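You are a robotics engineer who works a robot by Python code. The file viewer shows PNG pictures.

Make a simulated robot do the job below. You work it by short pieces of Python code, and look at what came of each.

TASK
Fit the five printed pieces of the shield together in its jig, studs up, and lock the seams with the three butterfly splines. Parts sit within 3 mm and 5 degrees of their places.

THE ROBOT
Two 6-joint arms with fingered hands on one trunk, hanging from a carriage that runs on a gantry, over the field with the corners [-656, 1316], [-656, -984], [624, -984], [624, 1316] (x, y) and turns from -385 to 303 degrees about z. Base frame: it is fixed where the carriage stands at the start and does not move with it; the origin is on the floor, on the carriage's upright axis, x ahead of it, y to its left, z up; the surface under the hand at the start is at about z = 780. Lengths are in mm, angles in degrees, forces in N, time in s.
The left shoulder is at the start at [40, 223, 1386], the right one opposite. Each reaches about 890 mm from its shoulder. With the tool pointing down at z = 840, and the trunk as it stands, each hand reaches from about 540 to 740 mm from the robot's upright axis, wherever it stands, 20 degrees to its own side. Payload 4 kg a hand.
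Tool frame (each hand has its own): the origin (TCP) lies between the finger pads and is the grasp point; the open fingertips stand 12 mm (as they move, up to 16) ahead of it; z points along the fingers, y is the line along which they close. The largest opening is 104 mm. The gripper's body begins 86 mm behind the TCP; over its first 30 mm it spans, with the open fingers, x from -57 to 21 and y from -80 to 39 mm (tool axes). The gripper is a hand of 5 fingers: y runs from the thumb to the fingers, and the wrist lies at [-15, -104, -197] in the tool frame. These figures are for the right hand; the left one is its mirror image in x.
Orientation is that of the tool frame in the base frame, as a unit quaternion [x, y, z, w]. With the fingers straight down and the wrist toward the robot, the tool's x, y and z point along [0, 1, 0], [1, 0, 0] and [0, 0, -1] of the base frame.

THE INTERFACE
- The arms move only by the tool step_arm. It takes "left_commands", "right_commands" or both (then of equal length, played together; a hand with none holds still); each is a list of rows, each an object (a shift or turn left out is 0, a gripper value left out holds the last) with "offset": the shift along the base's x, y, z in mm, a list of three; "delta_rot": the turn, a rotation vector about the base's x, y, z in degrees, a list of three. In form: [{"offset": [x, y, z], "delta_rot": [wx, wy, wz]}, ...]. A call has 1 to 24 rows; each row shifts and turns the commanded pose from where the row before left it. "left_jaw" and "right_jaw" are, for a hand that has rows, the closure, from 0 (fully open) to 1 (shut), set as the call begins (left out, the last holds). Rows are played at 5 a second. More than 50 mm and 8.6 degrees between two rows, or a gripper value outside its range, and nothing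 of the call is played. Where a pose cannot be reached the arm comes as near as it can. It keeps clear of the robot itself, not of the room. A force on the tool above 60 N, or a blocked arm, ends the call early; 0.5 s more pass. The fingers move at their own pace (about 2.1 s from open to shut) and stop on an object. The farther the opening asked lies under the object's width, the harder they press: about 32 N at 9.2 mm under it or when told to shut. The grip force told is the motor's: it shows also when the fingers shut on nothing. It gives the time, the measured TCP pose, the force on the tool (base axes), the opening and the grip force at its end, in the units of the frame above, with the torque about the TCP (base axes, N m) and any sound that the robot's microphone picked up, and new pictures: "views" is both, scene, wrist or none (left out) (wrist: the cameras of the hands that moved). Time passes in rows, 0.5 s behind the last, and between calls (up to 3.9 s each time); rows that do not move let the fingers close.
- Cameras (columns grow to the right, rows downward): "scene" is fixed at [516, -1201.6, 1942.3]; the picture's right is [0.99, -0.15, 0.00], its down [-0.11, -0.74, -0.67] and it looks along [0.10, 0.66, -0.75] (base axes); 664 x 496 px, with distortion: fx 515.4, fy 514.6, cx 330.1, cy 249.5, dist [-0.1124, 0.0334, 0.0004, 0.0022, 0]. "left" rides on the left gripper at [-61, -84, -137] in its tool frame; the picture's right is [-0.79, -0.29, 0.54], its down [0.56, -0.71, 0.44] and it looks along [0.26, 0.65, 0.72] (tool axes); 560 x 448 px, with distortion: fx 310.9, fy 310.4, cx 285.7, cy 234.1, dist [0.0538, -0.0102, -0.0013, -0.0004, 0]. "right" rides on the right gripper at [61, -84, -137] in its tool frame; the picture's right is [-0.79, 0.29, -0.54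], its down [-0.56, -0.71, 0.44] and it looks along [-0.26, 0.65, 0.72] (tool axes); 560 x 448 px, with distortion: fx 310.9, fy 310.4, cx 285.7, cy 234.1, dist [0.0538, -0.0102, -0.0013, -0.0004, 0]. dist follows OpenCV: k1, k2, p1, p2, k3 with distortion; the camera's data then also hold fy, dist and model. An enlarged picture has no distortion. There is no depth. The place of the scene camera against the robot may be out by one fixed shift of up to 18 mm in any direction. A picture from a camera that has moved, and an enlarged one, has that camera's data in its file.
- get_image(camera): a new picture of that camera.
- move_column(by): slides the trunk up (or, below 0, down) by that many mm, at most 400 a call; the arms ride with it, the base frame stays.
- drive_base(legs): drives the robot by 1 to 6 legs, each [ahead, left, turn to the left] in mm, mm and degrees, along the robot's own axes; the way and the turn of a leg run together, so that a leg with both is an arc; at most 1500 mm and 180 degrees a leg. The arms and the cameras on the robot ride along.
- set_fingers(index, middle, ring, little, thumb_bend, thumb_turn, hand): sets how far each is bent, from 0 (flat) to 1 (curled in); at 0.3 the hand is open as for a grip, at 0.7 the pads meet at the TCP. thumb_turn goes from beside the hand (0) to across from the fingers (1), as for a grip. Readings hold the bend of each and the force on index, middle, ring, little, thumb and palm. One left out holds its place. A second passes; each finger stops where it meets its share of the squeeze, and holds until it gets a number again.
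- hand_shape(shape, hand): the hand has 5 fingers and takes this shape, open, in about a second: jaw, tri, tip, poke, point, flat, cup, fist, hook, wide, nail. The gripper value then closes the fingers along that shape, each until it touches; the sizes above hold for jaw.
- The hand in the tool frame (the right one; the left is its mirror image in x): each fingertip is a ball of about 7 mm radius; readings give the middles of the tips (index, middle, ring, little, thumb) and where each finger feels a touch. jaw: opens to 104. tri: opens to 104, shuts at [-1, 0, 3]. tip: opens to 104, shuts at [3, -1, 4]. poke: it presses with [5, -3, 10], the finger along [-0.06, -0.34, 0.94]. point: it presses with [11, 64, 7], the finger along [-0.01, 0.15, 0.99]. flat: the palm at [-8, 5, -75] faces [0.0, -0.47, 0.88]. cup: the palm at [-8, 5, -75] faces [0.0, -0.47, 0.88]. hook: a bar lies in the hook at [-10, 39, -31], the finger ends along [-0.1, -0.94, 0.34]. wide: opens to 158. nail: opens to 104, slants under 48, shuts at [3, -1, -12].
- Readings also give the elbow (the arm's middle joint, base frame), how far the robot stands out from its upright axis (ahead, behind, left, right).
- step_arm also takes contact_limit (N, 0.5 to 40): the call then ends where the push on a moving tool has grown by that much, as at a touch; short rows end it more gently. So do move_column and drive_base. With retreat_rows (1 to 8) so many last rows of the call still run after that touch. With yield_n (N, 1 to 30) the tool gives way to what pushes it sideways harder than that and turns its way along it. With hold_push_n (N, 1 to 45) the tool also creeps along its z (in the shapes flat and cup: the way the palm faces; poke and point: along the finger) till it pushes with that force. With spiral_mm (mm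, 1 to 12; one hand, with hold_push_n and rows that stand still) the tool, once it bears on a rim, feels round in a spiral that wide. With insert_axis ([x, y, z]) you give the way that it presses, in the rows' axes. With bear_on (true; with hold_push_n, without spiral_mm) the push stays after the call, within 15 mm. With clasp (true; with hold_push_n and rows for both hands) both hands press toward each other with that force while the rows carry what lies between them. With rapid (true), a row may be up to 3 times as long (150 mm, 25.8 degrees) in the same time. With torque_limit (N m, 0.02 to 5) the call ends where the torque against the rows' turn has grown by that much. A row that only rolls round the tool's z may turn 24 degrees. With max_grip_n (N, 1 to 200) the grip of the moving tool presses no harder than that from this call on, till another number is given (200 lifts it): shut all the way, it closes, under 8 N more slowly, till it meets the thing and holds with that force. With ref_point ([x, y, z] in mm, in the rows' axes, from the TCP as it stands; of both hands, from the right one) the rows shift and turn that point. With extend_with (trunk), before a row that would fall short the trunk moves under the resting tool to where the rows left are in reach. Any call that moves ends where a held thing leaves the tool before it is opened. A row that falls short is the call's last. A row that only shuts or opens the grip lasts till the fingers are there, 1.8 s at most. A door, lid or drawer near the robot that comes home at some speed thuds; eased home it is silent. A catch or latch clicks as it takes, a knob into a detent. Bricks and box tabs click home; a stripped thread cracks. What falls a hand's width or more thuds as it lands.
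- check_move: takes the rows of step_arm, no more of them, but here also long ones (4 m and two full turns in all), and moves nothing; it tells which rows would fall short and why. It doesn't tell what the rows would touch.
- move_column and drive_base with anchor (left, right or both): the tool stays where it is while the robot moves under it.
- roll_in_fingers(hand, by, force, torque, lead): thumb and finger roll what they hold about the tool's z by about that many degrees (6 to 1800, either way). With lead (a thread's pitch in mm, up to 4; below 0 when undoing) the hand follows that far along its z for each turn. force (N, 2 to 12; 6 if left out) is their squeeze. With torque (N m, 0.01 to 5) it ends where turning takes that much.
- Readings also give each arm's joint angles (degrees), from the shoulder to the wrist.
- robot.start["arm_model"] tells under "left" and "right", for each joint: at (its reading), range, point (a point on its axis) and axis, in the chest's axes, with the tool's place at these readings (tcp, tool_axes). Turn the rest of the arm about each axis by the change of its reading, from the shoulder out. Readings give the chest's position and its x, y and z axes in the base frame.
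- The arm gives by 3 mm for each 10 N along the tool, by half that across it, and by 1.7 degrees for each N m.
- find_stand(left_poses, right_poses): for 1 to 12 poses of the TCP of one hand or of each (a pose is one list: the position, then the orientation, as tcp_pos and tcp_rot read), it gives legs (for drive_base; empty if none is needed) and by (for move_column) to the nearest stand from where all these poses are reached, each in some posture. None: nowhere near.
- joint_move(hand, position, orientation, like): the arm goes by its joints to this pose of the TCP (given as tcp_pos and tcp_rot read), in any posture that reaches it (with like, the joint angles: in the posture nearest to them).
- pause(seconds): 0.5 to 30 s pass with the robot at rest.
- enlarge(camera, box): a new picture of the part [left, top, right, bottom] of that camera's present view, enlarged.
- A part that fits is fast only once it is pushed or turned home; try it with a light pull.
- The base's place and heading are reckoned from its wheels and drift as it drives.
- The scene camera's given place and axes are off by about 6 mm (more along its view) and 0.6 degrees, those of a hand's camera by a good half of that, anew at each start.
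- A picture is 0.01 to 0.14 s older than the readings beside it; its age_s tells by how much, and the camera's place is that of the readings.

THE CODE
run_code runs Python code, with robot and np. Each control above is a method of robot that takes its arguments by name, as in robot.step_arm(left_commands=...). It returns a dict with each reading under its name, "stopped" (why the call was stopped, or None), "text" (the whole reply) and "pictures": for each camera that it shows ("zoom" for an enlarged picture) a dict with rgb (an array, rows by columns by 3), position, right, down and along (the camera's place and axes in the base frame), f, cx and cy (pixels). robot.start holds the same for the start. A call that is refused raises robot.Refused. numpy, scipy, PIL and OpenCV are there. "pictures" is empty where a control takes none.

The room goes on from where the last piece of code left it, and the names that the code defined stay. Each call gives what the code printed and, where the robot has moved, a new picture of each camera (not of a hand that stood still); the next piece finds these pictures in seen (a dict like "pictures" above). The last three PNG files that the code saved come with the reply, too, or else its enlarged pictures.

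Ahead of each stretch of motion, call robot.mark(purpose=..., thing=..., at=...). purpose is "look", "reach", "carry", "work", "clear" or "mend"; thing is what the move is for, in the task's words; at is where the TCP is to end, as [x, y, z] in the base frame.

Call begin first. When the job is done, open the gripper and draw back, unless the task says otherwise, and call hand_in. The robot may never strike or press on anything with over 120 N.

Request:
begin()

```text
The code runs in /workdir/runs/start0.
t: 0.0
left_tcp_pos: [592.6, 425.3, 1022.4]
left_tcp_rot: [0.707, 0.707, 0.0, 0.001]
left_contact_force: [0.1, 0.2, -0.2]
left_wrist_torque: [-0.02, -0.03, 0.02]
left_grip_width: 103.8
left_finger_force: 0.0
left_shape: jaw
left_bend: [0.3, 0.3, 0.3, 0.3, 0.3, 0.98]
left_finger forces: [0.0, 0.1, 0.0, 0.0, 0.0, 0.1]
left_fingertips: [[-11.0, 57.6, 2.6], [9.9, 60.1, 3.9], [31.1, 59.0, -0.6], [54.9, 55.1, -18.4], [-0.1, -58.8, 1.6]]
left_joint angles: [24.3, 24.6, 0.0, 90.9, 24.5, -78.1, 0.4]
left_elbow: [197.0, 365.2, 1112.3]
right_tcp_pos: [438.9, -475.7, 1022.2]
right_tcp_rot: [0.707, 0.708, 0.0, -0.001]
right_contact_force: [-0.9, -0.6, 0.3]
right_wrist_torque: [0.01, -0.04, -0.03]
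right_grip_width: 103.7
right_finger_force: 0.0
right_shape: jaw
right_bend: [0.3, 0.3, 0.3, 0.3, 0.3, 0.98]
right_finger forces: [0.0, 0.1, 0.0, 0.0, 0.0, 0.1]
right_fingertips: [[11.0, 58.2, 3.3], [-9.8, 59.4, 4.5], [-31.5, 58.9, 0.2], [-54.9, 55.4, -17.9], [0.2, -59.6, 2.2]]
right_joint angles: [-27.0, 76.4, 0.0, 117.6, 40.1, -41.5, 42.7]
right_elbow: [28.5, -558.2, 1301.1]
trunk travel left (down, up): [-559.0, 241.0]
robot x, y, heading: [1.0, 3.1, -0.0]
stands out: [668.0, 94.0, 487.0, 632.0]
chest position: [0.0, 0.2, 1386.5]
chest axes: [[1.0, 0.0, 0.0], [0.0, 1.0, 0.0], [0.0, 0.0, 1.0]]
at 0 s; pictures: scene, right, left
```

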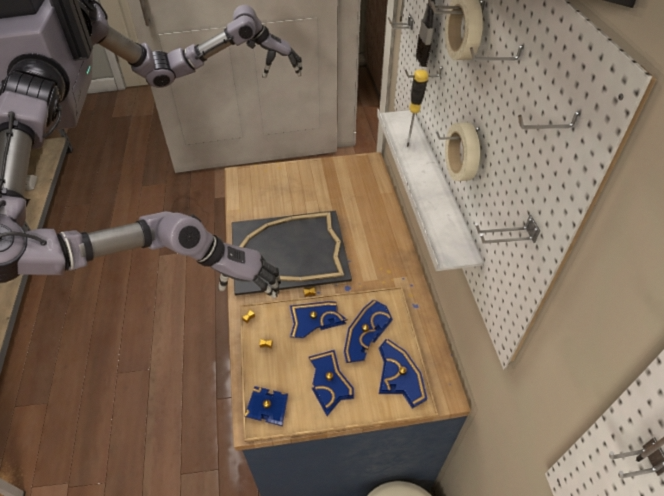

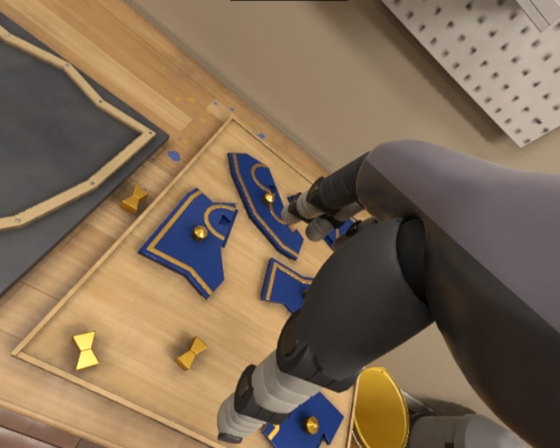

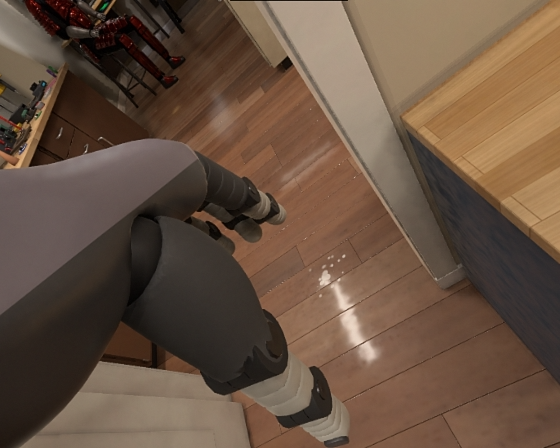

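```python
import os, json
from PIL import Image
import cv2
print(robot.start.keys())
for k,v in robot.start['pictures'].items():
    print(k,{a:(b if a!='rgb' else b.shape) for a,b in v.items()})
print(robot.start['arm_model'])
r=robot.enlarge(camera='scene',box=[220,270,440,440])
z=r['pictures']['zoom']; print({a:(b if a!='rgb' else b.shape) for a,b in z.items()})
print(r['text'])
r2=robot.enlarge(camera='scene',box=[220,190,380,310])
```

```text
dict_keys(['stopped', 'text', 't', 'left_tcp_pos', 'left_tcp_rot', 'left_contact_force', 'left_wrist_torque', 'left_grip_width', 'left_finger_force', 'left_shape', 'left_bend', 'left_finger forces', 'left_fingertips', 'left_joint angles', 'left_elbow', 'right_tcp_pos', 'right_tcp_rot', 'right_contact_force', 'right_wrist_torque', 'right_grip_width', 'right_finger_force', 'right_shape', 'right_bend', 'right_finger forces', 'right_fingertips', 'right_joint angles', 'right_elbow', 'trunk travel left (down, up)', 'robot x, y, heading', 'stands out', 'chest position', 'chest axes', 'pictures', 'arm_model'])
scene {'position': array([  516. , -1201.6,  1942.3]), 'right': array([ 0.9889, -0.1486,  0.    ]), 'down': array([-0.1109, -0.7382, -0.6654]), 'along': array([ 0.0989,  0.658 , -0.7465]), 'f': 515.4, 'cx': 330.1, 'cy': 249.5, 'fy': 514.6, 'dist': array([-0.1124,  0.0334,  0.0004,  0.0022,  0.    ]), 'model': 'radial', 'age_s': 0.044, 'rgb': (496, 664, 3)}
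right {'position': array([ 352.2, -414.4, 1158.2]), 'right': array([ 0.2879, -0.7894,  0.5422]), 'down': array([-0.7056, -0.5576, -0.4373]), 'along': array([ 0.6475, -0.2567, -0.7175]), 'f': 310.9, 'cx': 285.7, 'cy': 234.1, 'fy': 310.4, 'dist': array([ 0.0538, -0.0102, -0.0013, -0.0004,  0.    ]), 'model': 'radial', 'age_s': 0.028, 'rgb': (448, 560, 3)}
left {'position': array([ 508.3,  364.1, 1159.6]), 'right': array([-0.2879, -0.7891, -0.5427]), 'down': array([-0.7058,  0.5578, -0.4367]), 'along': array([ 0.6473,  0.2573, -0.7174]), 'f': 310.9, 'cx': 285.7, 'cy': 234.1, 'fy': 310.4, 'dist': array([ 0.0538, -0.0102, -0.0013, -0.0004,  0.    ]), 'model': 'radial', 'age_s': 0.034, 'rgb': (448, 560, 3)}
{'left': {'at': [24.28, 24.62, 0.0, 90.87, 24.54, -78.06, 0.37], 'range': [[-66.0, 170.0], [-23.0, 147.0], [0.0, 0.0], [2.0, 144.0], [-164.0, 164.0], [-115.0, 115.0], [-172.0, 172.0]], 'point': [[40.0, 152.4, 0.0], [40.0, 223.0, 0.0], [78.6, 266.0, -85.5], [196.2, 366.4, -272.7], [297.5, 378.4, -255.7], [488.0, 439.6, -166.5], [521.2, 439.6, -210.4]], 'axis': [[0.0, -1.0, 0.0], [0.9116, 0.0, 0.4112], [0.0, 0.0, 0.0], [0.1713, -0.9091, -0.3798], [-0.9058, 0.0063, -0.4236], [-0.0051, -1.0, -0.0039], [-0.6019, 0.0, 0.7985]], 'slides': [False, False, False, False, False, False, False], 'tcp': [592.5, 424.6, -363.7], 'tool_axes': [[0.0, 1.0, 0.0], [1.0, 0.0, 0.0001], [0.0001, 0.0, -1.0]]}, 'right': {'at': [-26.96, 76.39, 0.0, 117.55, 40.08, -41.51, 42.7], 'range': [[-66.0, 170.0], [-23.0, 147.0], [0.0, 0.0], [2.0, 144.0], [-164.0, 164.0], [-115.0, 115.0], [-172.0, 172.0]], 'point': [[40.0, -152.3, 0.0], [40.0, -223.0, 0.0], [29.0, -323.3, -21.6], [30.3, -557.5, -85.9], [122.9, -539.1, -128.0], [333.1, -490.7, -166.5], [366.2, -490.6, -210.4]], 'axis': [[0.0, -1.0, 0.0], [-0.8914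, 0.0, 0.4533], [0.0, 0.0, 0.0], [0.4406, -0.2352, 0.8663], [0.8396, 0.4496, -0.3049], [0.5417, -0.7348, 0.4081], [0.6018, 0.0001, -0.7987]], 'slides': [False, False, False, False, False, False, False], 'tcp': [437.6, -475.6, -363.7], 'tool_axes': [[-0.0001, 1.0, 0.0], [1.0, 0.0001, 0.0], [0.0, 0.0, -1.0]]}}
{'position': array([  516. , -1201.6,  1942.3]), 'right': array([ 0.9889, -0.1486,  0.    ]), 'down': array([-0.1109, -0.7382, -0.6654]), 'along': array([ 0.0989,  0.658 , -0.7465]), 'f': 1472.4, 'cx': 333.1, 'cy': -58.7, 'age_s': 0.044, 'rgb': (498, 664, 3)}
2.86 times; it has an f, cx and cy of its own
at 0 s; pictures: 002_zoom.png, 003_zoom.png
```

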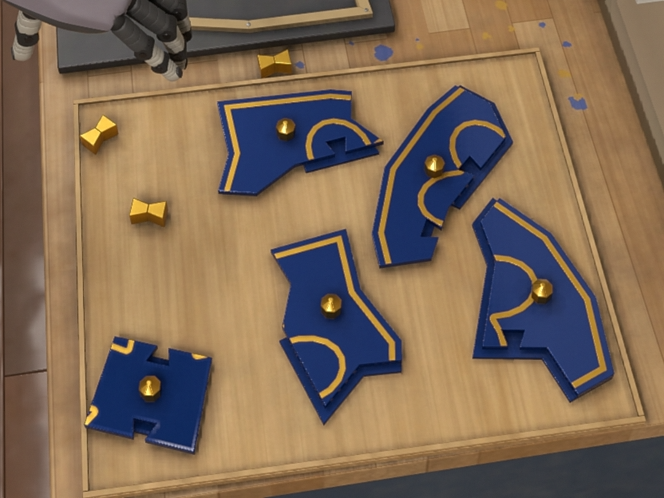

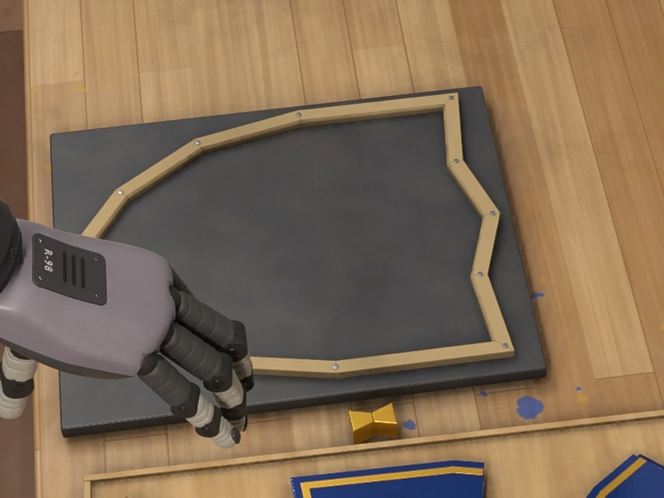

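```python
import pickle
PIC={}
def zoom(cam,box,name=None,save=False):
    r=robot.enlarge(camera=cam,box=[int(b) for b in box])
    z=r['pictures']['zoom']
    if name:
        PIC[name]=z
        if save: Image.fromarray(z['rgb']).save(name+'.png')
    return z
PIC['scene0']=robot.start['pictures']['scene'];PIC['right0']=robot.start['pictures']['right']
def zc(cam,cx,cy,name,w=104,save=True):
    h=w*496/664 if cam=='scene' else w*448/560
    return zoom(cam,[cx-w/2,cy-h/2,cx+w/2,cy+h/2],name,save)
z=zc('scene',318,319,'sA')
z=zc('scene',368,330,'sB')
z=zc('scene',403,374,'sC')
print(z['f'],z['rgb'].shape)
```

```text
3226.7 (498, 664, 3)
at 0 s; pictures: sA.png, sB.png, sC.png
```

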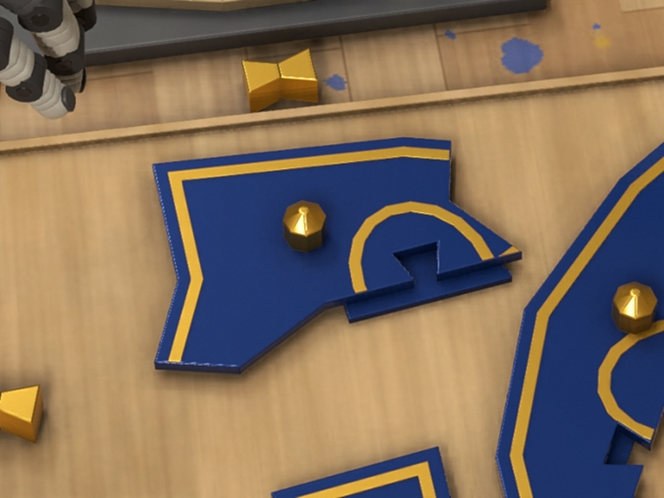

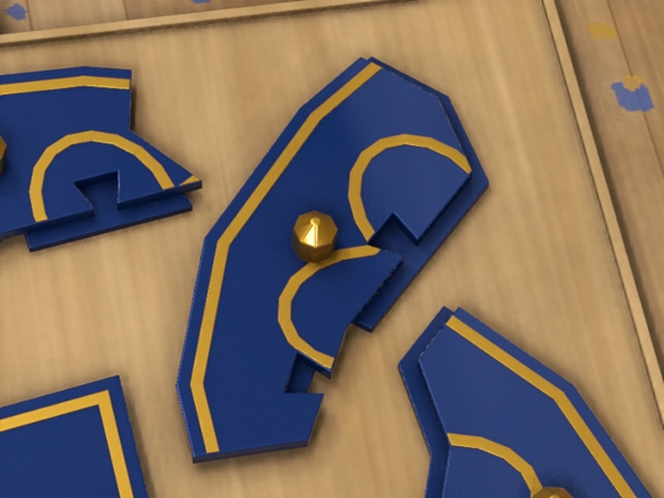

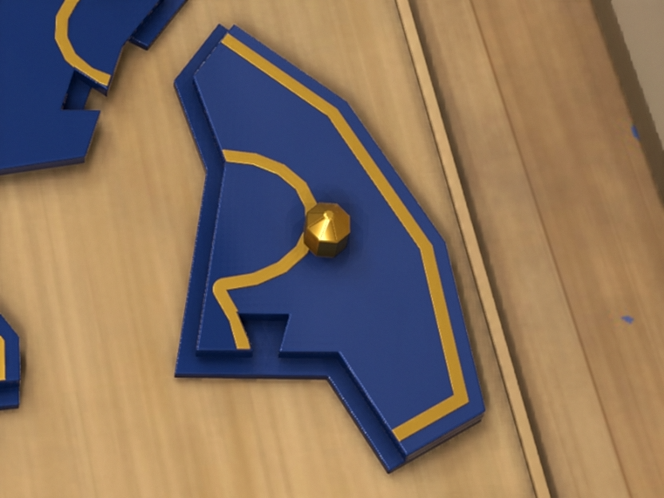

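```python
z=zc('scene',332,382,'sD')
z=zc('scene',268,404,'sE')
z=zc('scene',275,318,'sS')
```

```text
at 0 s; pictures: sD.png, sE.png, sS.png
```

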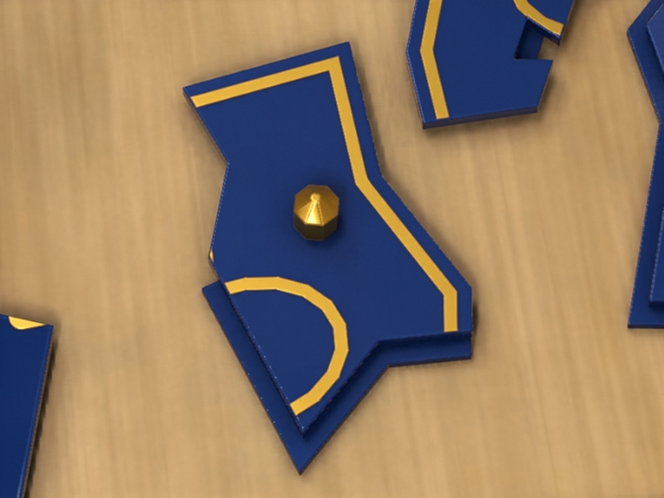

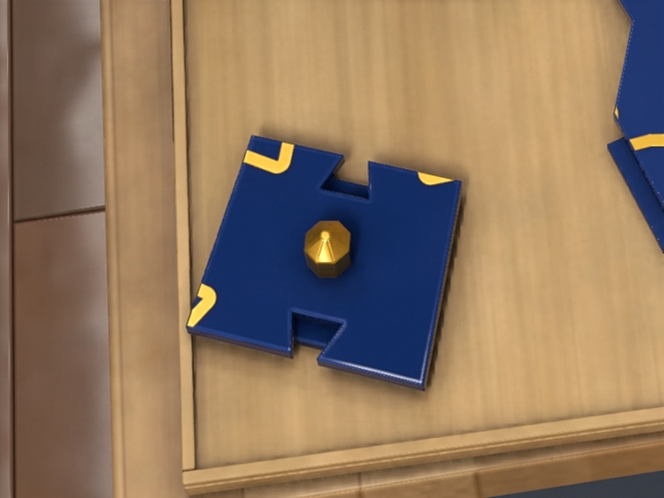

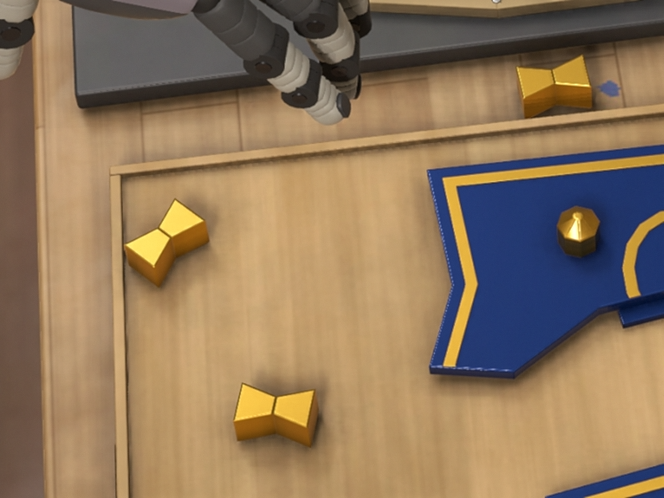

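```python
z=zc('right',190,240,'rA',w=130)
z=zc('right',268,205,'rB',w=130)
z=zc('right',140,350,'rS',w=170)
print(z['f'],z['rgb'].shape)
```

```text
1031.9 (445, 560, 3)
at 0 s; pictures: rA.png, rB.png, rS.png
```

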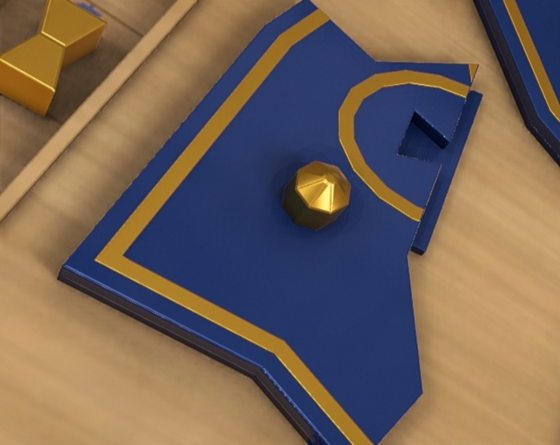

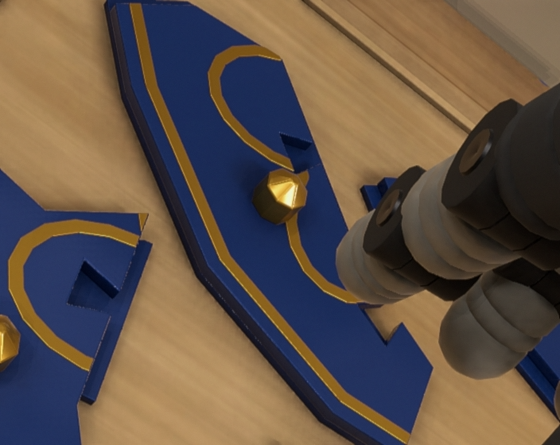

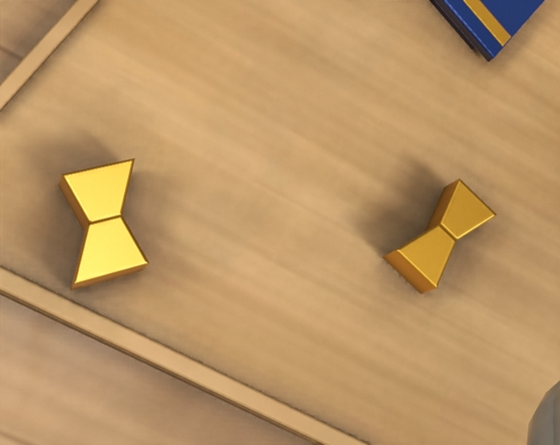

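```python
z=zc('right',100,150,'rJ',w=200)
z=zc('scene',318,248,'sJ1',w=104)
z=zc('scene',265,250,'sJ2',w=104)
```

```text
at 0 s; pictures: rJ.png, sJ1.png, sJ2.png
```

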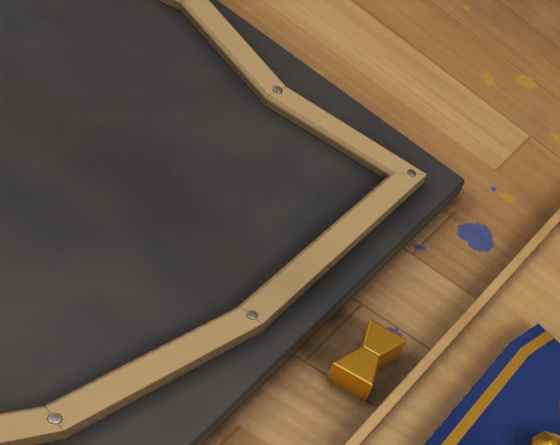

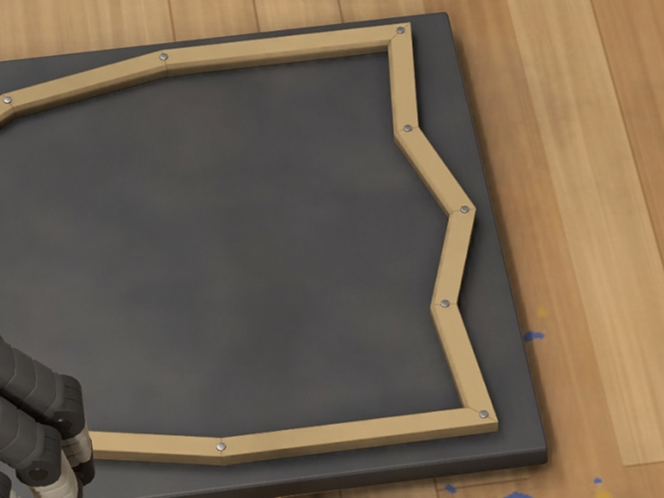

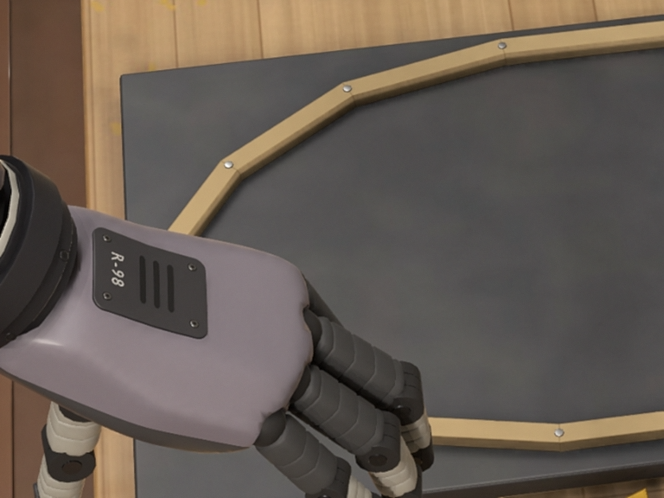

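```python
from scipy.spatial.transform import Rotation as Rot
from scipy.optimize import least_squares
def Rm(p): return np.array([p['right'],p['down'],p['along']]).T
def ray(p,uv):
    uv=np.atleast_2d(np.array(uv,float))
    fy=p.get('fy',p['f'])
    if 'dist' in p:
        K=np.array([[p['f'],0,p['cx']],[0,fy,p['cy']],[0,0,1]])
        n=cv2.undistortPoints(uv.reshape(-1,1,2),K,np.array(p['dist'],float)).reshape(-1,2)
    else:
        n=np.c_[(uv[:,0]-p['cx'])/p['f'],(uv[:,1]-p['cy'])/fy]
    d=np.c_[n,np.ones(len(n))]@Rm(p).T
    return d/np.linalg.norm(d,axis=1,keepdims=True)
def onz(p,uv,z):
    d=ray(p,uv); o=np.array(p['position'],float)
    t=(np.asarray(z,float)-o[2])/d[:,2]
    return o+d*t[:,None]
def proj(p,X):
    X=np.atleast_2d(np.array(X,float))
    c=(X-np.array(p['position']))@np.linalg.inv(Rm(p)).T
    x=c[:,0]/c[:,2];y=c[:,1]/c[:,2]
    if 'dist' in p:
        k1,k2,p1,p2,k3=p['dist'];r2=x*x+y*y
        s=1+k1*r2+k2*r2*r2+k3*r2**3
        x,y=x*s+2*p1*x*y+p2*(r2+2*x*x), y*s+p1*(r2+2*y*y)+2*p2*x*y
    return np.c_[p['f']*x+p['cx'],p.get('fy',p['f'])*y+p['cy']]
def tri(obs):
    A=np.zeros((3,3));b=np.zeros(3);L=[]
    for p,uv in obs:
        if isinstance(p,str):p=PIC[p]
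        d=ray(p,uv)[0];o=np.array(p['position'],float)
        M=np.eye(3)-np.outer(d,d);A+=M;b+=M@o;L.append((M,o))
    X=np.linalg.solve(A,b)
    return X,[round(float(np.linalg.norm(M@(X-o))),2) for M,o in L]
np.set_printoptions(precision=2,suppress=True,linewidth=160)
C={'studA':[('sA',(303.5,210)),('rA',(326,179))],
'studB':[('sB',(316.5,221)),('rB',(288,186))],
'j1':[('sJ1',(484,414)),('rJ',(411.5,173))],
'j2':[('sJ1',(445,303.5)),('rJ',(277.5,90))],
'j3':[('sJ1',(221,446.5)),('rJ',(252,315))],
'Acorner_gold':[('sA',(168,172)),('rA',(95,259))],
'Atip':[('sA',(521,253)),('rA',(478,65))],
'spl1':[('sS',(166,233)),('rS',(105,219))],
'spl2':[('sS',(275,406)),('rS',(447,232))],
'spl3':[('sS',(553,76)),('rJ',(370,354))],
'paint':[('sA',(521,55)),('rJ',(476,236))],
'matcorner':[('sJ1',(547,449)),('rJ',(463,181))],
}
for k,o in C.items(): print(k,*tri(o))
```

```text
studA [ 585.91 -427.08  816.94] [3.1, 3.1]
studB [ 714.52 -486.61  813.88] [4.44, 4.44]
j1 [ 684.35 -297.18  803.96] [3.45, 3.45]
j2 [ 677.71 -230.13  803.72] [3.38, 3.38]
j3 [ 566.17 -298.4   805.01] [3.22, 3.22]
Acorner_gold [ 532.5  -388.27  801.72] [2.83, 2.83]
Atip [ 674.28 -449.87  798.94] [3.12, 3.12]
spl1 [ 414.82 -403.42  809.49] [2.37, 2.37]
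spl2 [ 454.46 -492.29  807.08] [2.23, 2.23]
spl3 [ 585.62 -340.52  798.99] [3.71, 3.71]
paint [ 695.01 -335.12  781.48] [3.34, 3.34]
matcorner [ 710.02 -313.91  794.76] [3.61, 3.61]
at 0 s; pictures: none, as the robot has not moved
```

```python
def rectify(p,x0,x1,y0,y1,z,s=3):
    # image: columns = +x, rows = -y
    xs=np.arange(x0,x1,1/s);ys=np.arange(y1,y0,-1/s)
    X,Y=np.meshgrid(xs,ys)
    uv=proj(p,np.c_[X.ravel(),Y.ravel(),np.full(X.size,z)]).astype(np.float32)
    m=uv.reshape(X.shape+(2,))
    im=cv2.remap(p['rgb'],m[...,0],m[...,1],cv2.INTER_CUBIC)
    h,w=p['rgb'].shape[:2]
    mask=(m[...,0]>1)&(m[...,0]<w-2)&(m[...,1]>1)&(m[...,1]<h-2)
    wt=np.minimum(np.minimum(m[...,0],w-m[...,0]),np.minimum(m[...,1],h-m[...,1]))*mask
    return im,wt
def mosaic(names,x0,x1,y0,y1,z,s=3):
    out=None
    for n in names:
        im,wt=rectify(PIC[n],x0,x1,y0,y1,z,s)
        if out is None: out=im.copy();W=wt
        else:
            k=wt>W; out[k]=im[k];W=np.maximum(W,wt)
    return out
m=mosaic(['sA','sB','sC','sD','sE','sS','sJ1','sJ2'],380,860,-720,-40,801,2)
Image.fromarray(m).save('top.png')
```

```text
at 0 s; pictures: top.png
```

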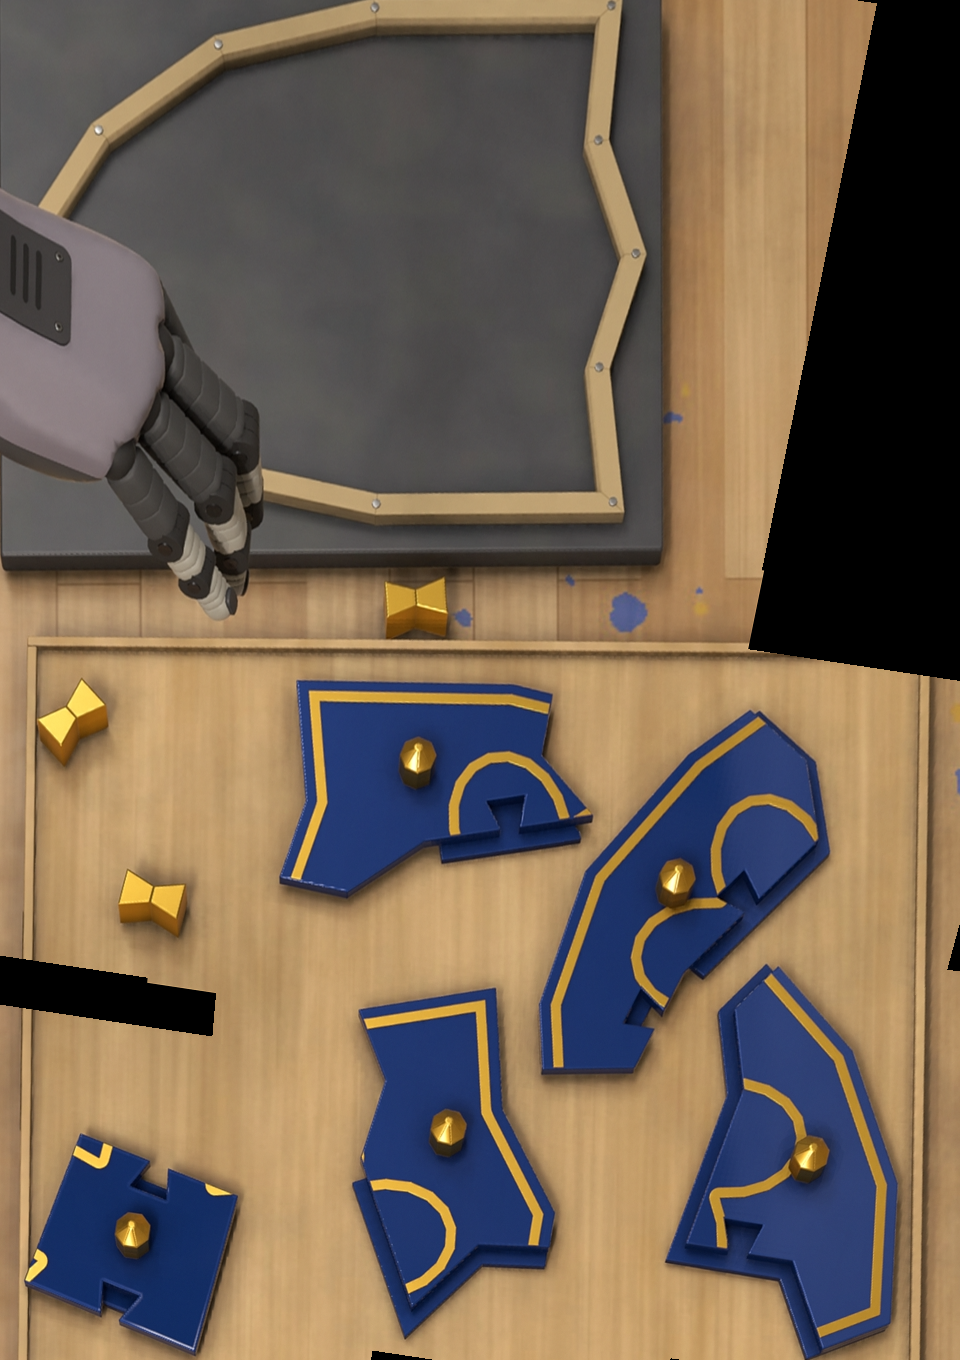

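```python
AM=robot.start['arm_model']
def fk(q,hand='right',full=False):
    m=AM[hand];R=np.eye(3);t=np.zeros(3);pts=[]
    for i in range(7):
        a=np.array(m['axis'][i]);p=np.array(m['point'][i])
        pts.append(R@p+t)
        if np.linalg.norm(a)<.5: continue
        Ri=Rot.from_rotvec(a/np.linalg.norm(a)*np.radians(q[i]-m['at'][i])).as_matrix()
        ti=p-Ri@p
        t=R@ti+t;R=R@Ri
    P=R@np.array(m['tcp'])+t;A=R@np.array(m['tool_axes']).T
    return (P,A,pts) if full else (P,A)
R0=np.array([[0,1,0],[1,0,0],[0,0,-1.]]).T
def Rz(a): return Rot.from_euler('z',a,degrees=True).as_matrix()
def Rtool(yaw): return Rz(yaw)@R0
IDX=[0,1,3,4,5,6]
def ik(P,A,q0,hand='right',margin=2):
    rg=np.array(AM[hand]['range'])[IDX]
    def f(x):
        q=np.zeros(7);q[IDX]=x
        p,a=fk(q,hand)
        return np.r_[p-P,200*Rot.from_matrix(a@A.T).as_rotvec()]
    x0=np.clip(np.array(q0,float)[IDX],rg[:,0]+margin+.01,rg[:,1]-margin-.01)
    s=least_squares(f,x0,bounds=(rg[:,0]+margin,rg[:,1]-margin),max_nfev=60)
    q=np.zeros(7);q[IDX]=s.x
    return q,np.linalg.norm(s.fun)
import time
t0=time.time()
q0=np.array(AM['right']['at'])
def yawrange(P,chest,heading=0,hand='right'):
    Pc=Rz(-heading)@(np.array(P,float)-np.array(chest))
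    qs=np.array(AM[hand]['at'])
    res={}
    y0=int(round((np.degrees(np.arctan2(Pc[1]+(223 if hand=='right' else -223),Pc[0]-40))+heading)/10)*10)
    for sgn in (1,-1):
        q=qs.copy()
        for k in range(0,19):
            y=y0+sgn*10*k
            qn,e=ik(Pc,Rtool(y-heading),q,hand)
            if e<1: res[y]=qn;q=qn
            elif k>3 or (y-sgn*10) in res: break
    return res
for chest in ([0,0,1386],[0,0,1236],[100,-100,1286]):
    print(chest)
    for n,P in dict(A=[586,-427,812],B=[714,-487,812],C=[785,-625,812],D=[602,-612,812],E=[445,-660,812],J=[560,-170,815]).items():
        r=yawrange(P,chest)
        print(n,(min(r),max(r)) if r else None)
print(time.time()-t0)
```

```text
[0, 0, 1386]
A (-80, 30)
B None
C None
D None
E (-100, 0)
J (-90, 90)
[0, 0, 1236]
A (-130, 80)
B (-30, -20)
C None
D (-90, 10)
E (-150, 40)
J (-10, 100)
[100, -100, 1286]
A (-120, 100)
B (-100, 60)
C None
D (-150, 80)
E (-120, 20)
J (60, 100)
20.502973318099976
at 0 s; pictures: none, as the robot has not moved
```

```python
print(tri([('scene0',(503,368)),('right0',(521,147))]))
S=PIC['scene0']
print('table corners',onz(S,[(224,167),(382,152),(470,413),(235,447)],780))
def onx(p,uv,x):
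    d=ray(p,uv);o=np.array(p['position'],float);return o+d*((x-o[0])/d[:,0])[:,None]
X=tri([('scene0',(503,368)),('right0',(521,147))])[0][0]
print('on pegboard',onx(S,[(483,265),(532,230),(578,120),(652,77),(415,112),(552,470)],X))
z=zoom('scene',[370,90,664,400],'sW',True)
z=zoom('right',[370,0,560,160],'rW',True)
z=zoom('scene',[0,0,330,300],'sR',True)
```

```text
(array([ 916.08, -777.83, 1053.92]), [4.5, 4.5])
table corners [[ 354.68  268.91  780.  ]
 [ 928.53  267.76  780.  ]
 [ 921.99 -744.42  780.  ]
 [ 364.51 -743.64  780.  ]]
on pegboard [[ 916.08 -597.06 1158.27]
 [ 916.08 -695.79 1361.15]
 [ 916.08 -698.64 1570.4 ]
 [ 916.08 -783.96 1682.02]
 [ 916.08  -65.6  1169.  ]
 [ 916.08 -986.94 1092.53]]
at 0 s; pictures: sW.png, rW.png, sR.png
```

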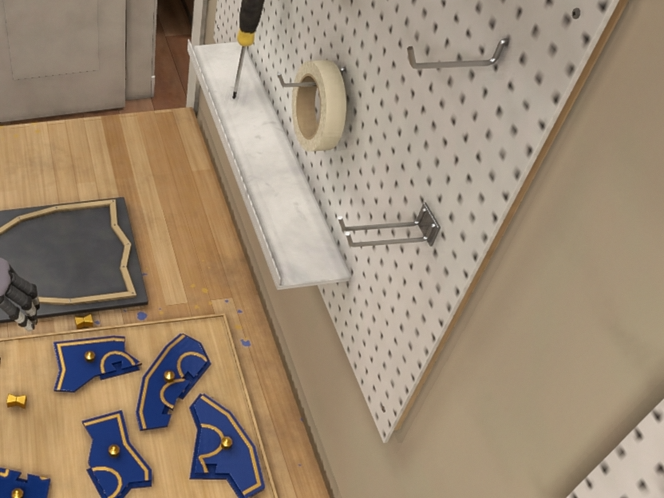

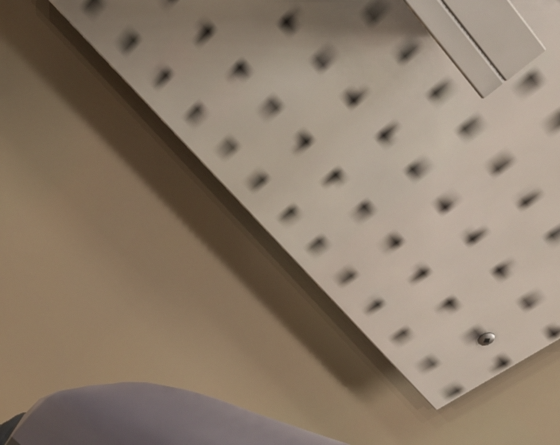

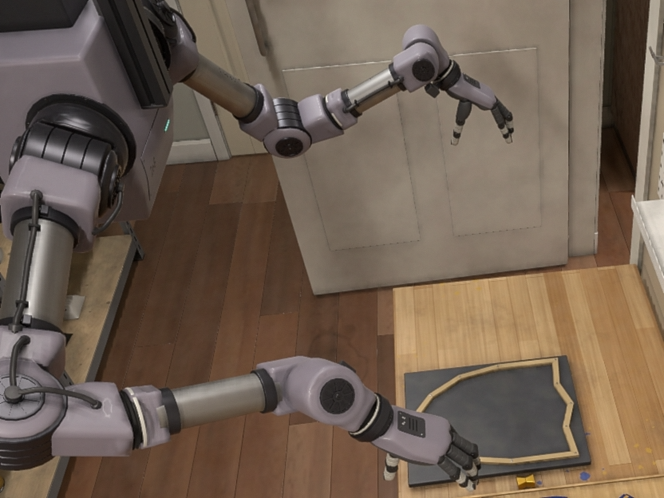

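```python
from PIL import ImageDraw
def gridimg(im,x0,y1,s,step=10):
    I=Image.fromarray(im);d=ImageDraw.Draw(I)
    h,w=im.shape[:2]
    for x in range(int(np.ceil(x0/step)*step),int(x0+w/s),step):
        d.line([((x-x0)*s,0),((x-x0)*s,6)],fill=(255,255,255));d.text(((x-x0)*s+1,6),str(x),fill=(255,255,255))
    for y in range(int(np.floor(y1/step)*step),int(y1-h/s),-step):
        d.line([(0,(y1-y)*s),(6,(y1-y)*s)],fill=(255,255,255));d.text((7,(y1-y)*s-5),str(y),fill=(255,255,255))
    return I
def gam(im,g=0.6): return (255*(im/255.)**g).astype(np.uint8)
BOX={'A':(510,690,-500,-370),'B':(640,810,-590,-385),'C':(700,840,-730,-510),'D':(545,670,-720,-525),'E':(385,510,-730,-595)}
RECT={}
for n,b in BOX.items():
    im,_=rectify(PIC['s'+n],*b,801,5);RECT[n]=im
for n in 'ABC':
    Image.fromarray(gam(RECT[n])).save('rect%s.png'%n)
```

```text
at 0 s; pictures: rectA.png, rectB.png, rectC.png
```

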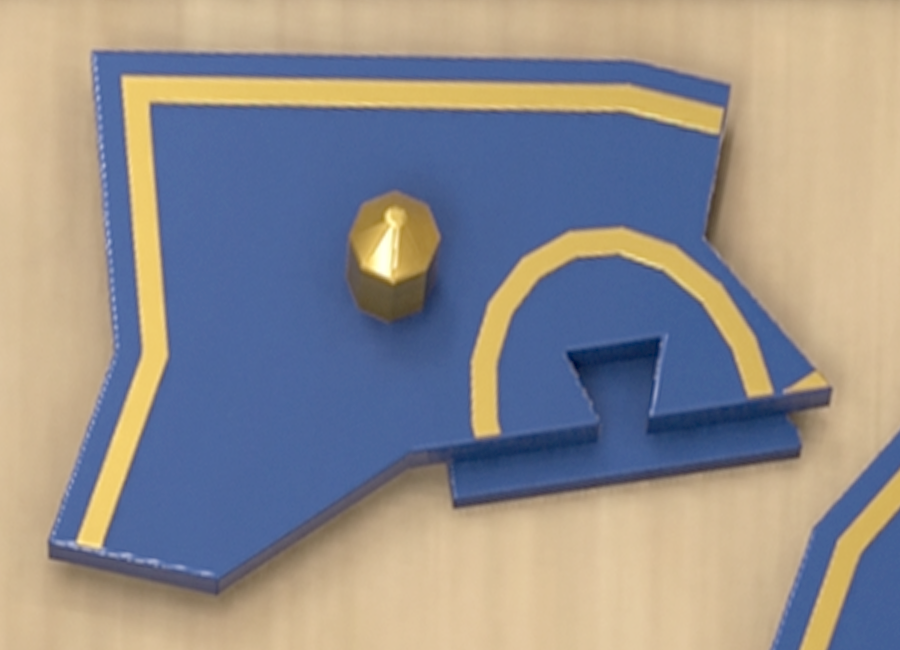

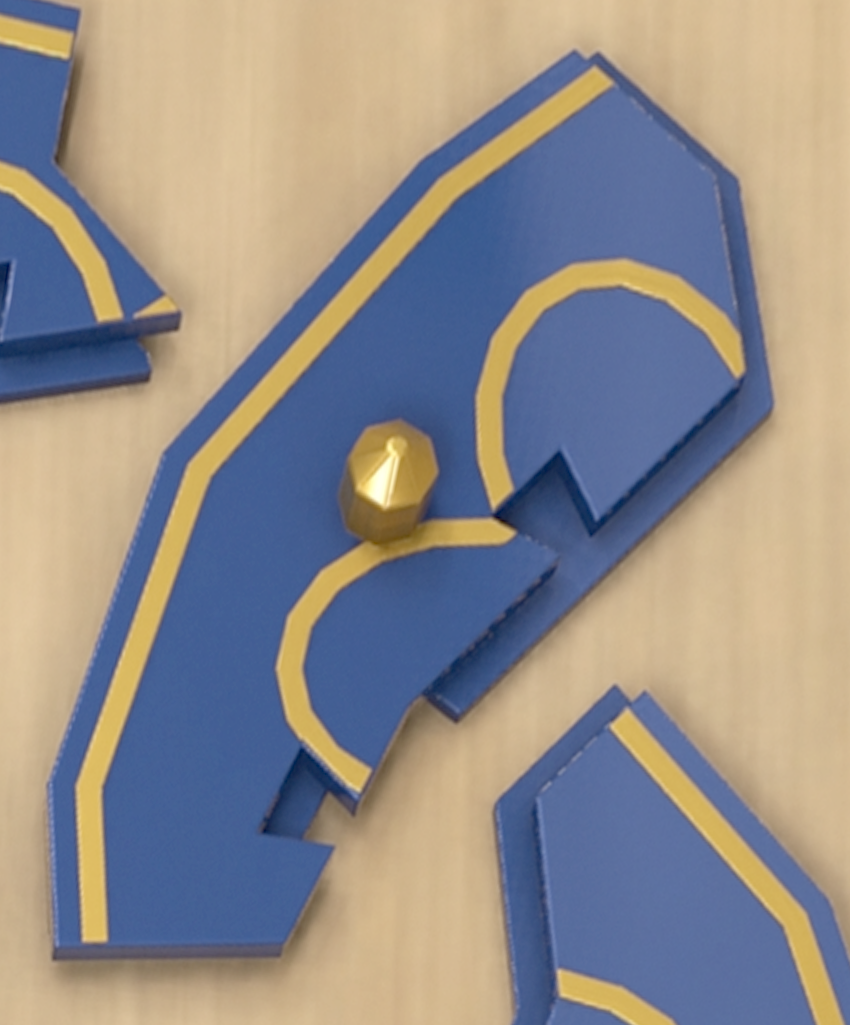

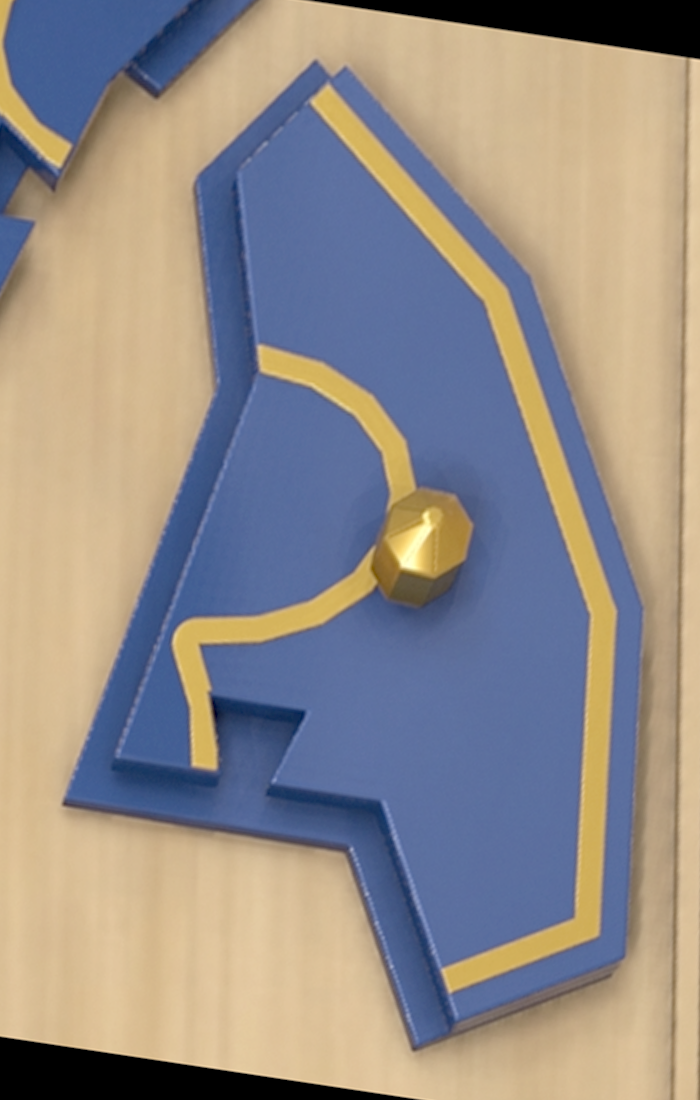

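```python
for n in 'DE':
    Image.fromarray(gam(RECT[n])).save('rect%s.png'%n)
m=mosaic(['sJ1','sJ2'],370,720,-320,-20,805,3)
Image.fromarray(m).save('rectJ.png')
```

```text
at 0 s; pictures: rectD.png, rectE.png, rectJ.png
```

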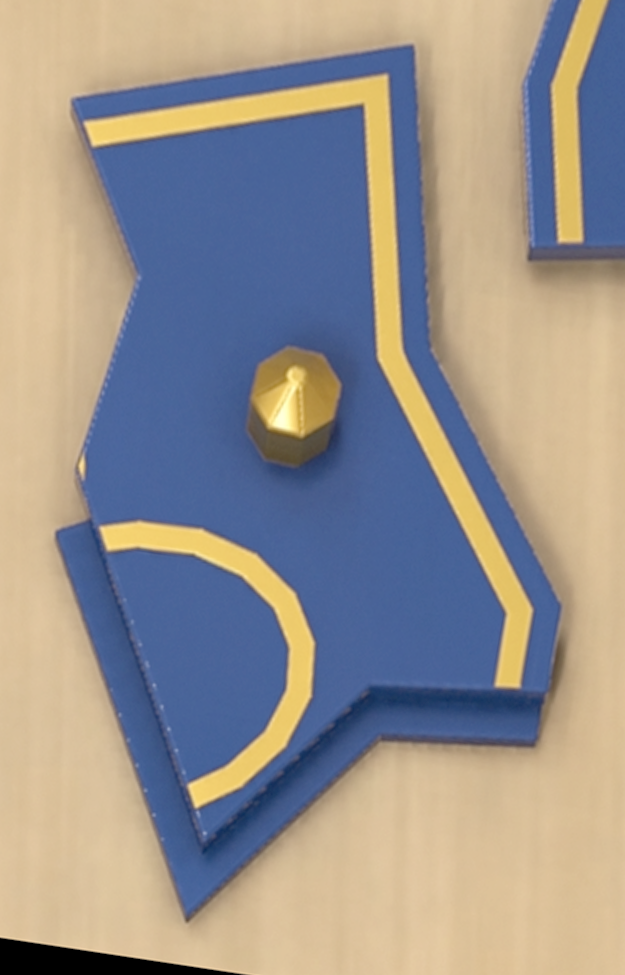

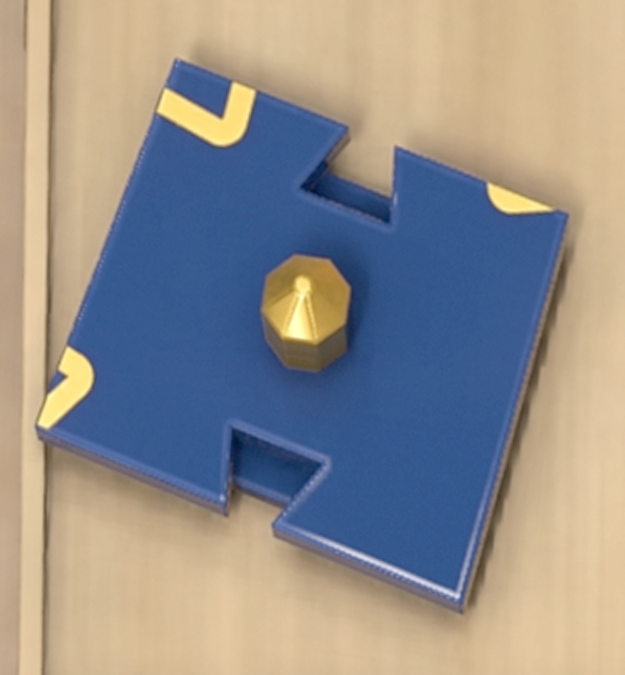

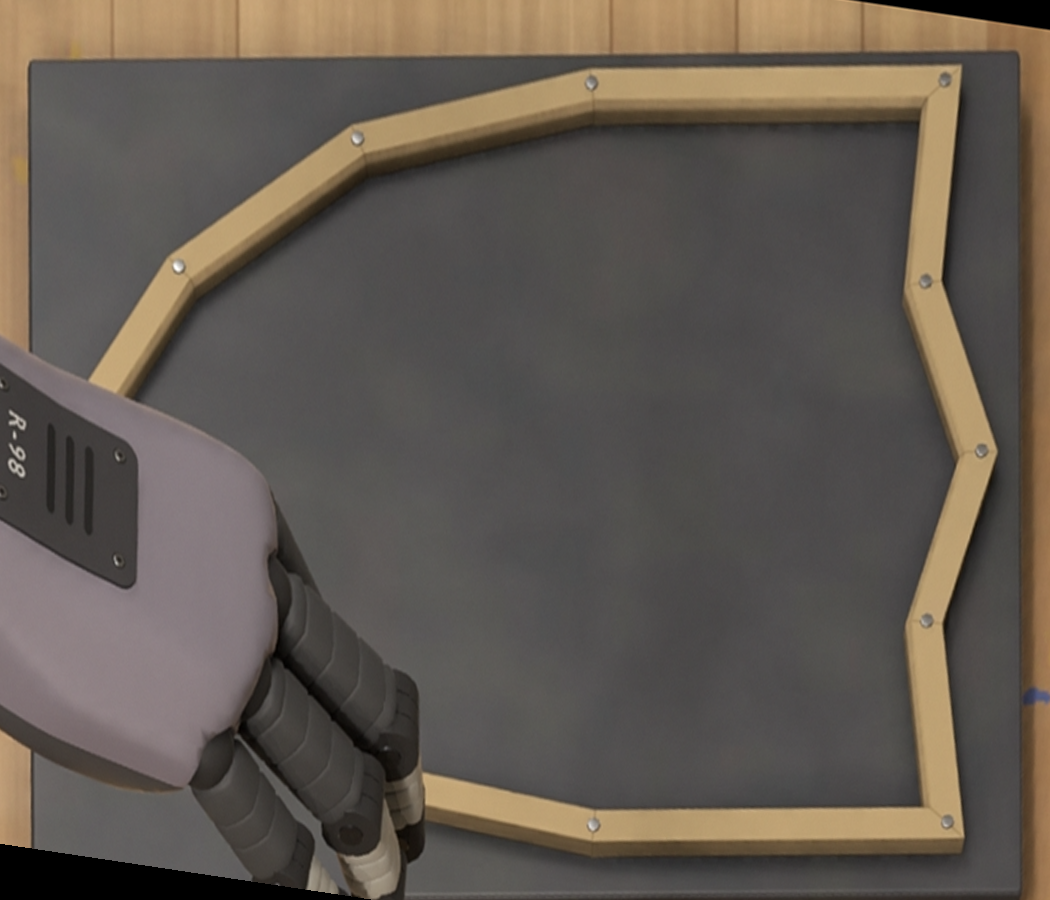

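```python
PX={'A':[(93,51),(632,61),(730,86),(705,238),(831,386),(653,413),(666,335),(566,350),(596,422),(413,450),(218,577),(49,541),(114,351)],
'B':[(577,50),(420,161),(163,455),(48,784),(53,945),(282,943),(333,846),(262,831),(302,742),(356,797),(415,699),(557,559),(494,515),(562,446),(597,512),(745,372),(715,172)],
'C':[(345,66),(529,275),(643,607),(624,958),(455,1019),(384,801),(270,783),(307,711),(210,690),(217,770),(116,757),(259,374),(238,174)],
'D':[(413,45),(72,98),(139,277),(77,467),(205,838),(368,685),(546,691),(561,604),(431,346)],
'E':[(176,58),(349,126),(300,188),(394,226),(396,146),(569,212),(461,601),(274,523),(330,461),(230,421),(223,499),(36,428)]}
def px2w(n,p):
    p=np.array(p,float);b=BOX[n];return np.c_[b[0]+p[...,0].ravel()/5,b[3]-p[...,1].ravel()/5]
OUT0={n:px2w(n,p) for n,p in PX.items()}
def R2(a): a=np.radians(a);return np.array([[np.cos(a),-np.sin(a)],[np.sin(a),np.cos(a)]])
def centroid(P):
    x,y=P.T;x1,y1=np.roll(x,-1),np.roll(y,-1);c=x*y1-x1*y;A=c.sum()/2
    return np.array([((x+x1)*c).sum(),((y+y1)*c).sum()])/(6*A),A
# stud base centres (rectified px)
STUD0={n:px2w(n,[p])[0] for n,p in dict(A=(391,277),B=(384,499),C=(416,561),D=(292,421),E=(307,327)).items()}
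for n in OUT0: print(n,centroid(OUT0[n]),STUD0[n])
SCR=np.array([(945,79),(591,82.5),(357,138),(178.5,266),(593.5,825),(947.5,821.5),(926.5,621),(981.5,450.5),(925.5,281)])
SCR=np.c_[370+SCR[:,0]/3,-20-SCR[:,1]/3];print(SCR)
# shield frame: symmetric outline, params
seams=[('A',9,10,'D',4,5),('A',10,11,'D',5,6),('A',4,9,'E',5,0),('E',6,11,'B',10,15),('E',5,6,'C',11,10),('E',11,0,'D',3,4),
('A',2,3,'C',0,12),('A',3,4,'C',12,11),('B',4,5,'C',4,5),('B',5,10,'C',5,10),('B',0,16,'D',1,2),('B',16,15,'D',2,3)]
names='ABCDE'
def place(n,x,P=None):
    P=OUT0[n] if P is None else P
    return (P-STUD0[n])@R2(x[2]).T+x[:2]
SG={n:np.sign(centroid(OUT0[n])[1]) for n in names}
def outn(n,P,i,j):
    d=P[j]-P[i];d/=np.linalg.norm(d);nn=np.array([d[1],-d[0]])
    # orient by polygon order
    N=len(P);fw=((j-i)%N)<((i-j)%N)
    return nn*SG[n]*(1 if fw else -1)
def shield(s):
    w,a1,b1,a2,b2,a3,a4,b4,a5,a0=s
    L=[(a0,w),(0,w),(a1,b1),(a2,b2),(a3,0)]
    return np.array(L+[(x,-y) for x,y in L[-2::-1]]+[(a4,-b4),(a5,0),(a4,b4)])
# idx:0 TL,1,2,3,4 tip,5,6,7,8 TR,9,10 peak,11
outer=[('A',0,8,None),('A',1,7,None),('A',12,9,None),('A',2,7,6),('A',11,9,10),
('B',1,1,None),('B',2,2,None),('B',3,3,None),('B',0,0,1),('B',4,3,4),
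('C',1,6,None),('C',2,5,None),('C',3,4,None),('C',0,6,7),('C',4,3,4),
('D',0,0,None),('D',8,11,None),('D',7,10,None),('D',1,0,1),('D',6,9,10)]
def res(v):
    X={n:v[3*i:3*i+3] for i,n in enumerate(names)};g=v[15];Sh=shield(v[16:])
    P={n:place(n,X[n]) for n in names};r=[]
    for a,i,j,b,k,l in seams:
        nn=outn(a,P[a],i,j);nb=outn(b,P[b],k,l)
        r+=[(P[b][k]-P[a][i])@nn-g,(P[b][l]-P[a][j])@nn-g]
    for n,i,s,t in outer:
        if t is None: r+=list(P[n][i]-Sh[s])
        else:
            d=Sh[t]-Sh[s];d/=np.linalg.norm(d);r.append(np.cross(d,P[n][i]-Sh[s]))
    return np.array(r)
v0=np.r_[60,-70,181, -50,70,-37, -110,-40,-146, 70,45,-9, 0,0,200, 0.8, 115,-74,97,-131,57,-168,102,56,121,108]
s=least_squares(res,v0);print(s.x,'\n',s.fun)
V=s.x
TGT0={n:V[3*i:3*i+3] for i,n in enumerate(names)}
print(TGT0)
m=mosaic(['sJ1','sJ2'],370,720,-320,-20,805,3)
I=Image.fromarray(m);d=ImageDraw.Draw(I)
org=(SCR[1]+SCR[4])/2;ang=np.degrees(np.arctan2(*(SCR[0]-SCR[1]+SCR[5]-SCR[4])[::-1]));print(org,ang)
for n in names:
    P=place(n,TGT0[n])@R2(ang).T+org
    pp=[((x-370)*3,(-20-y)*3) for x,y in P];d.line(pp+pp[:1],fill=(255,255,0))
    c=TGT0[n][:2]@R2(ang).T+org;d.text(((c[0]-370)*3,(-20-c[1])*3),n)
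I.save('asm.png')
```

```text
A (array([ 587.07, -425.29]), np.float64(-10635.700000000055)) [ 588.2 -425.4]
B (array([ 716.08, -484.53]), np.float64(12145.25999999998)) [ 716.8 -484.8]
C (array([ 783.48, -621.96]), np.float64(-11181.459999999992)) [ 783.2 -622.2]
D (array([ 603.36, -609.46]), np.float64(9586.760000000038)) [ 603.4 -609.2]
E (array([ 447.09, -660.34]), np.float64(-6495.940000000002)) [ 446.4 -660.4]
[[ 685.    -46.33]
 [ 567.    -47.5 ]
 [ 489.    -66.  ]
 [ 429.5  -108.67]
 [ 567.83 -295.  ]
 [ 685.83 -293.83]
 [ 678.83 -227.  ]
 [ 697.17 -170.17]
 [ 678.5  -113.67]]
[  47.5   -71.7   181.13  -45.56   65.42  -35.82  -91.04  -39.39 -143.97   73.16   45.06   -8.98   -8.86   -3.3   211.06    1.62  115.76  -75.96   98.69
 -133.31   58.61 -171.42  102.74   55.66  120.39  108.39] 
 [ 0.22  0.22 -0.26 -0.27  0.13 -0.12  0.04  0.04  0.39  0.4   0.59  0.2   0.17 -0.09 -0.22  0.12 -0.32  0.17  0.33 -0.74 -0.15 -0.92 -0.04  0.12 -0.41  0.04
  0.16 -0.09 -0.14 -0.15 -0.13 -0.02 -0.16  0.27 -0.28 -0.26 -0.09 -0.08  0.11 -0.61  0.29 -0.26  0.14 -0.04  0.03  0.35 -0.14  0.52  0.41 -0.19  0.23 -0.12
  0.2   0.52  0.02  0.32]
{'A': array([ 47.5 , -71.7 , 181.13]), 'B': array([-45.56,  65.42, -35.82]), 'C': array([ -91.04,  -39.39, -143.97]), 'D': array([73.16, 45.06, -8.98]), 'E': array([ -8.86,  -3.3 , 211.06])}
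[ 567.42 -171.25] 0.5664652383623227
at 0 s; pictures: asm.png
```

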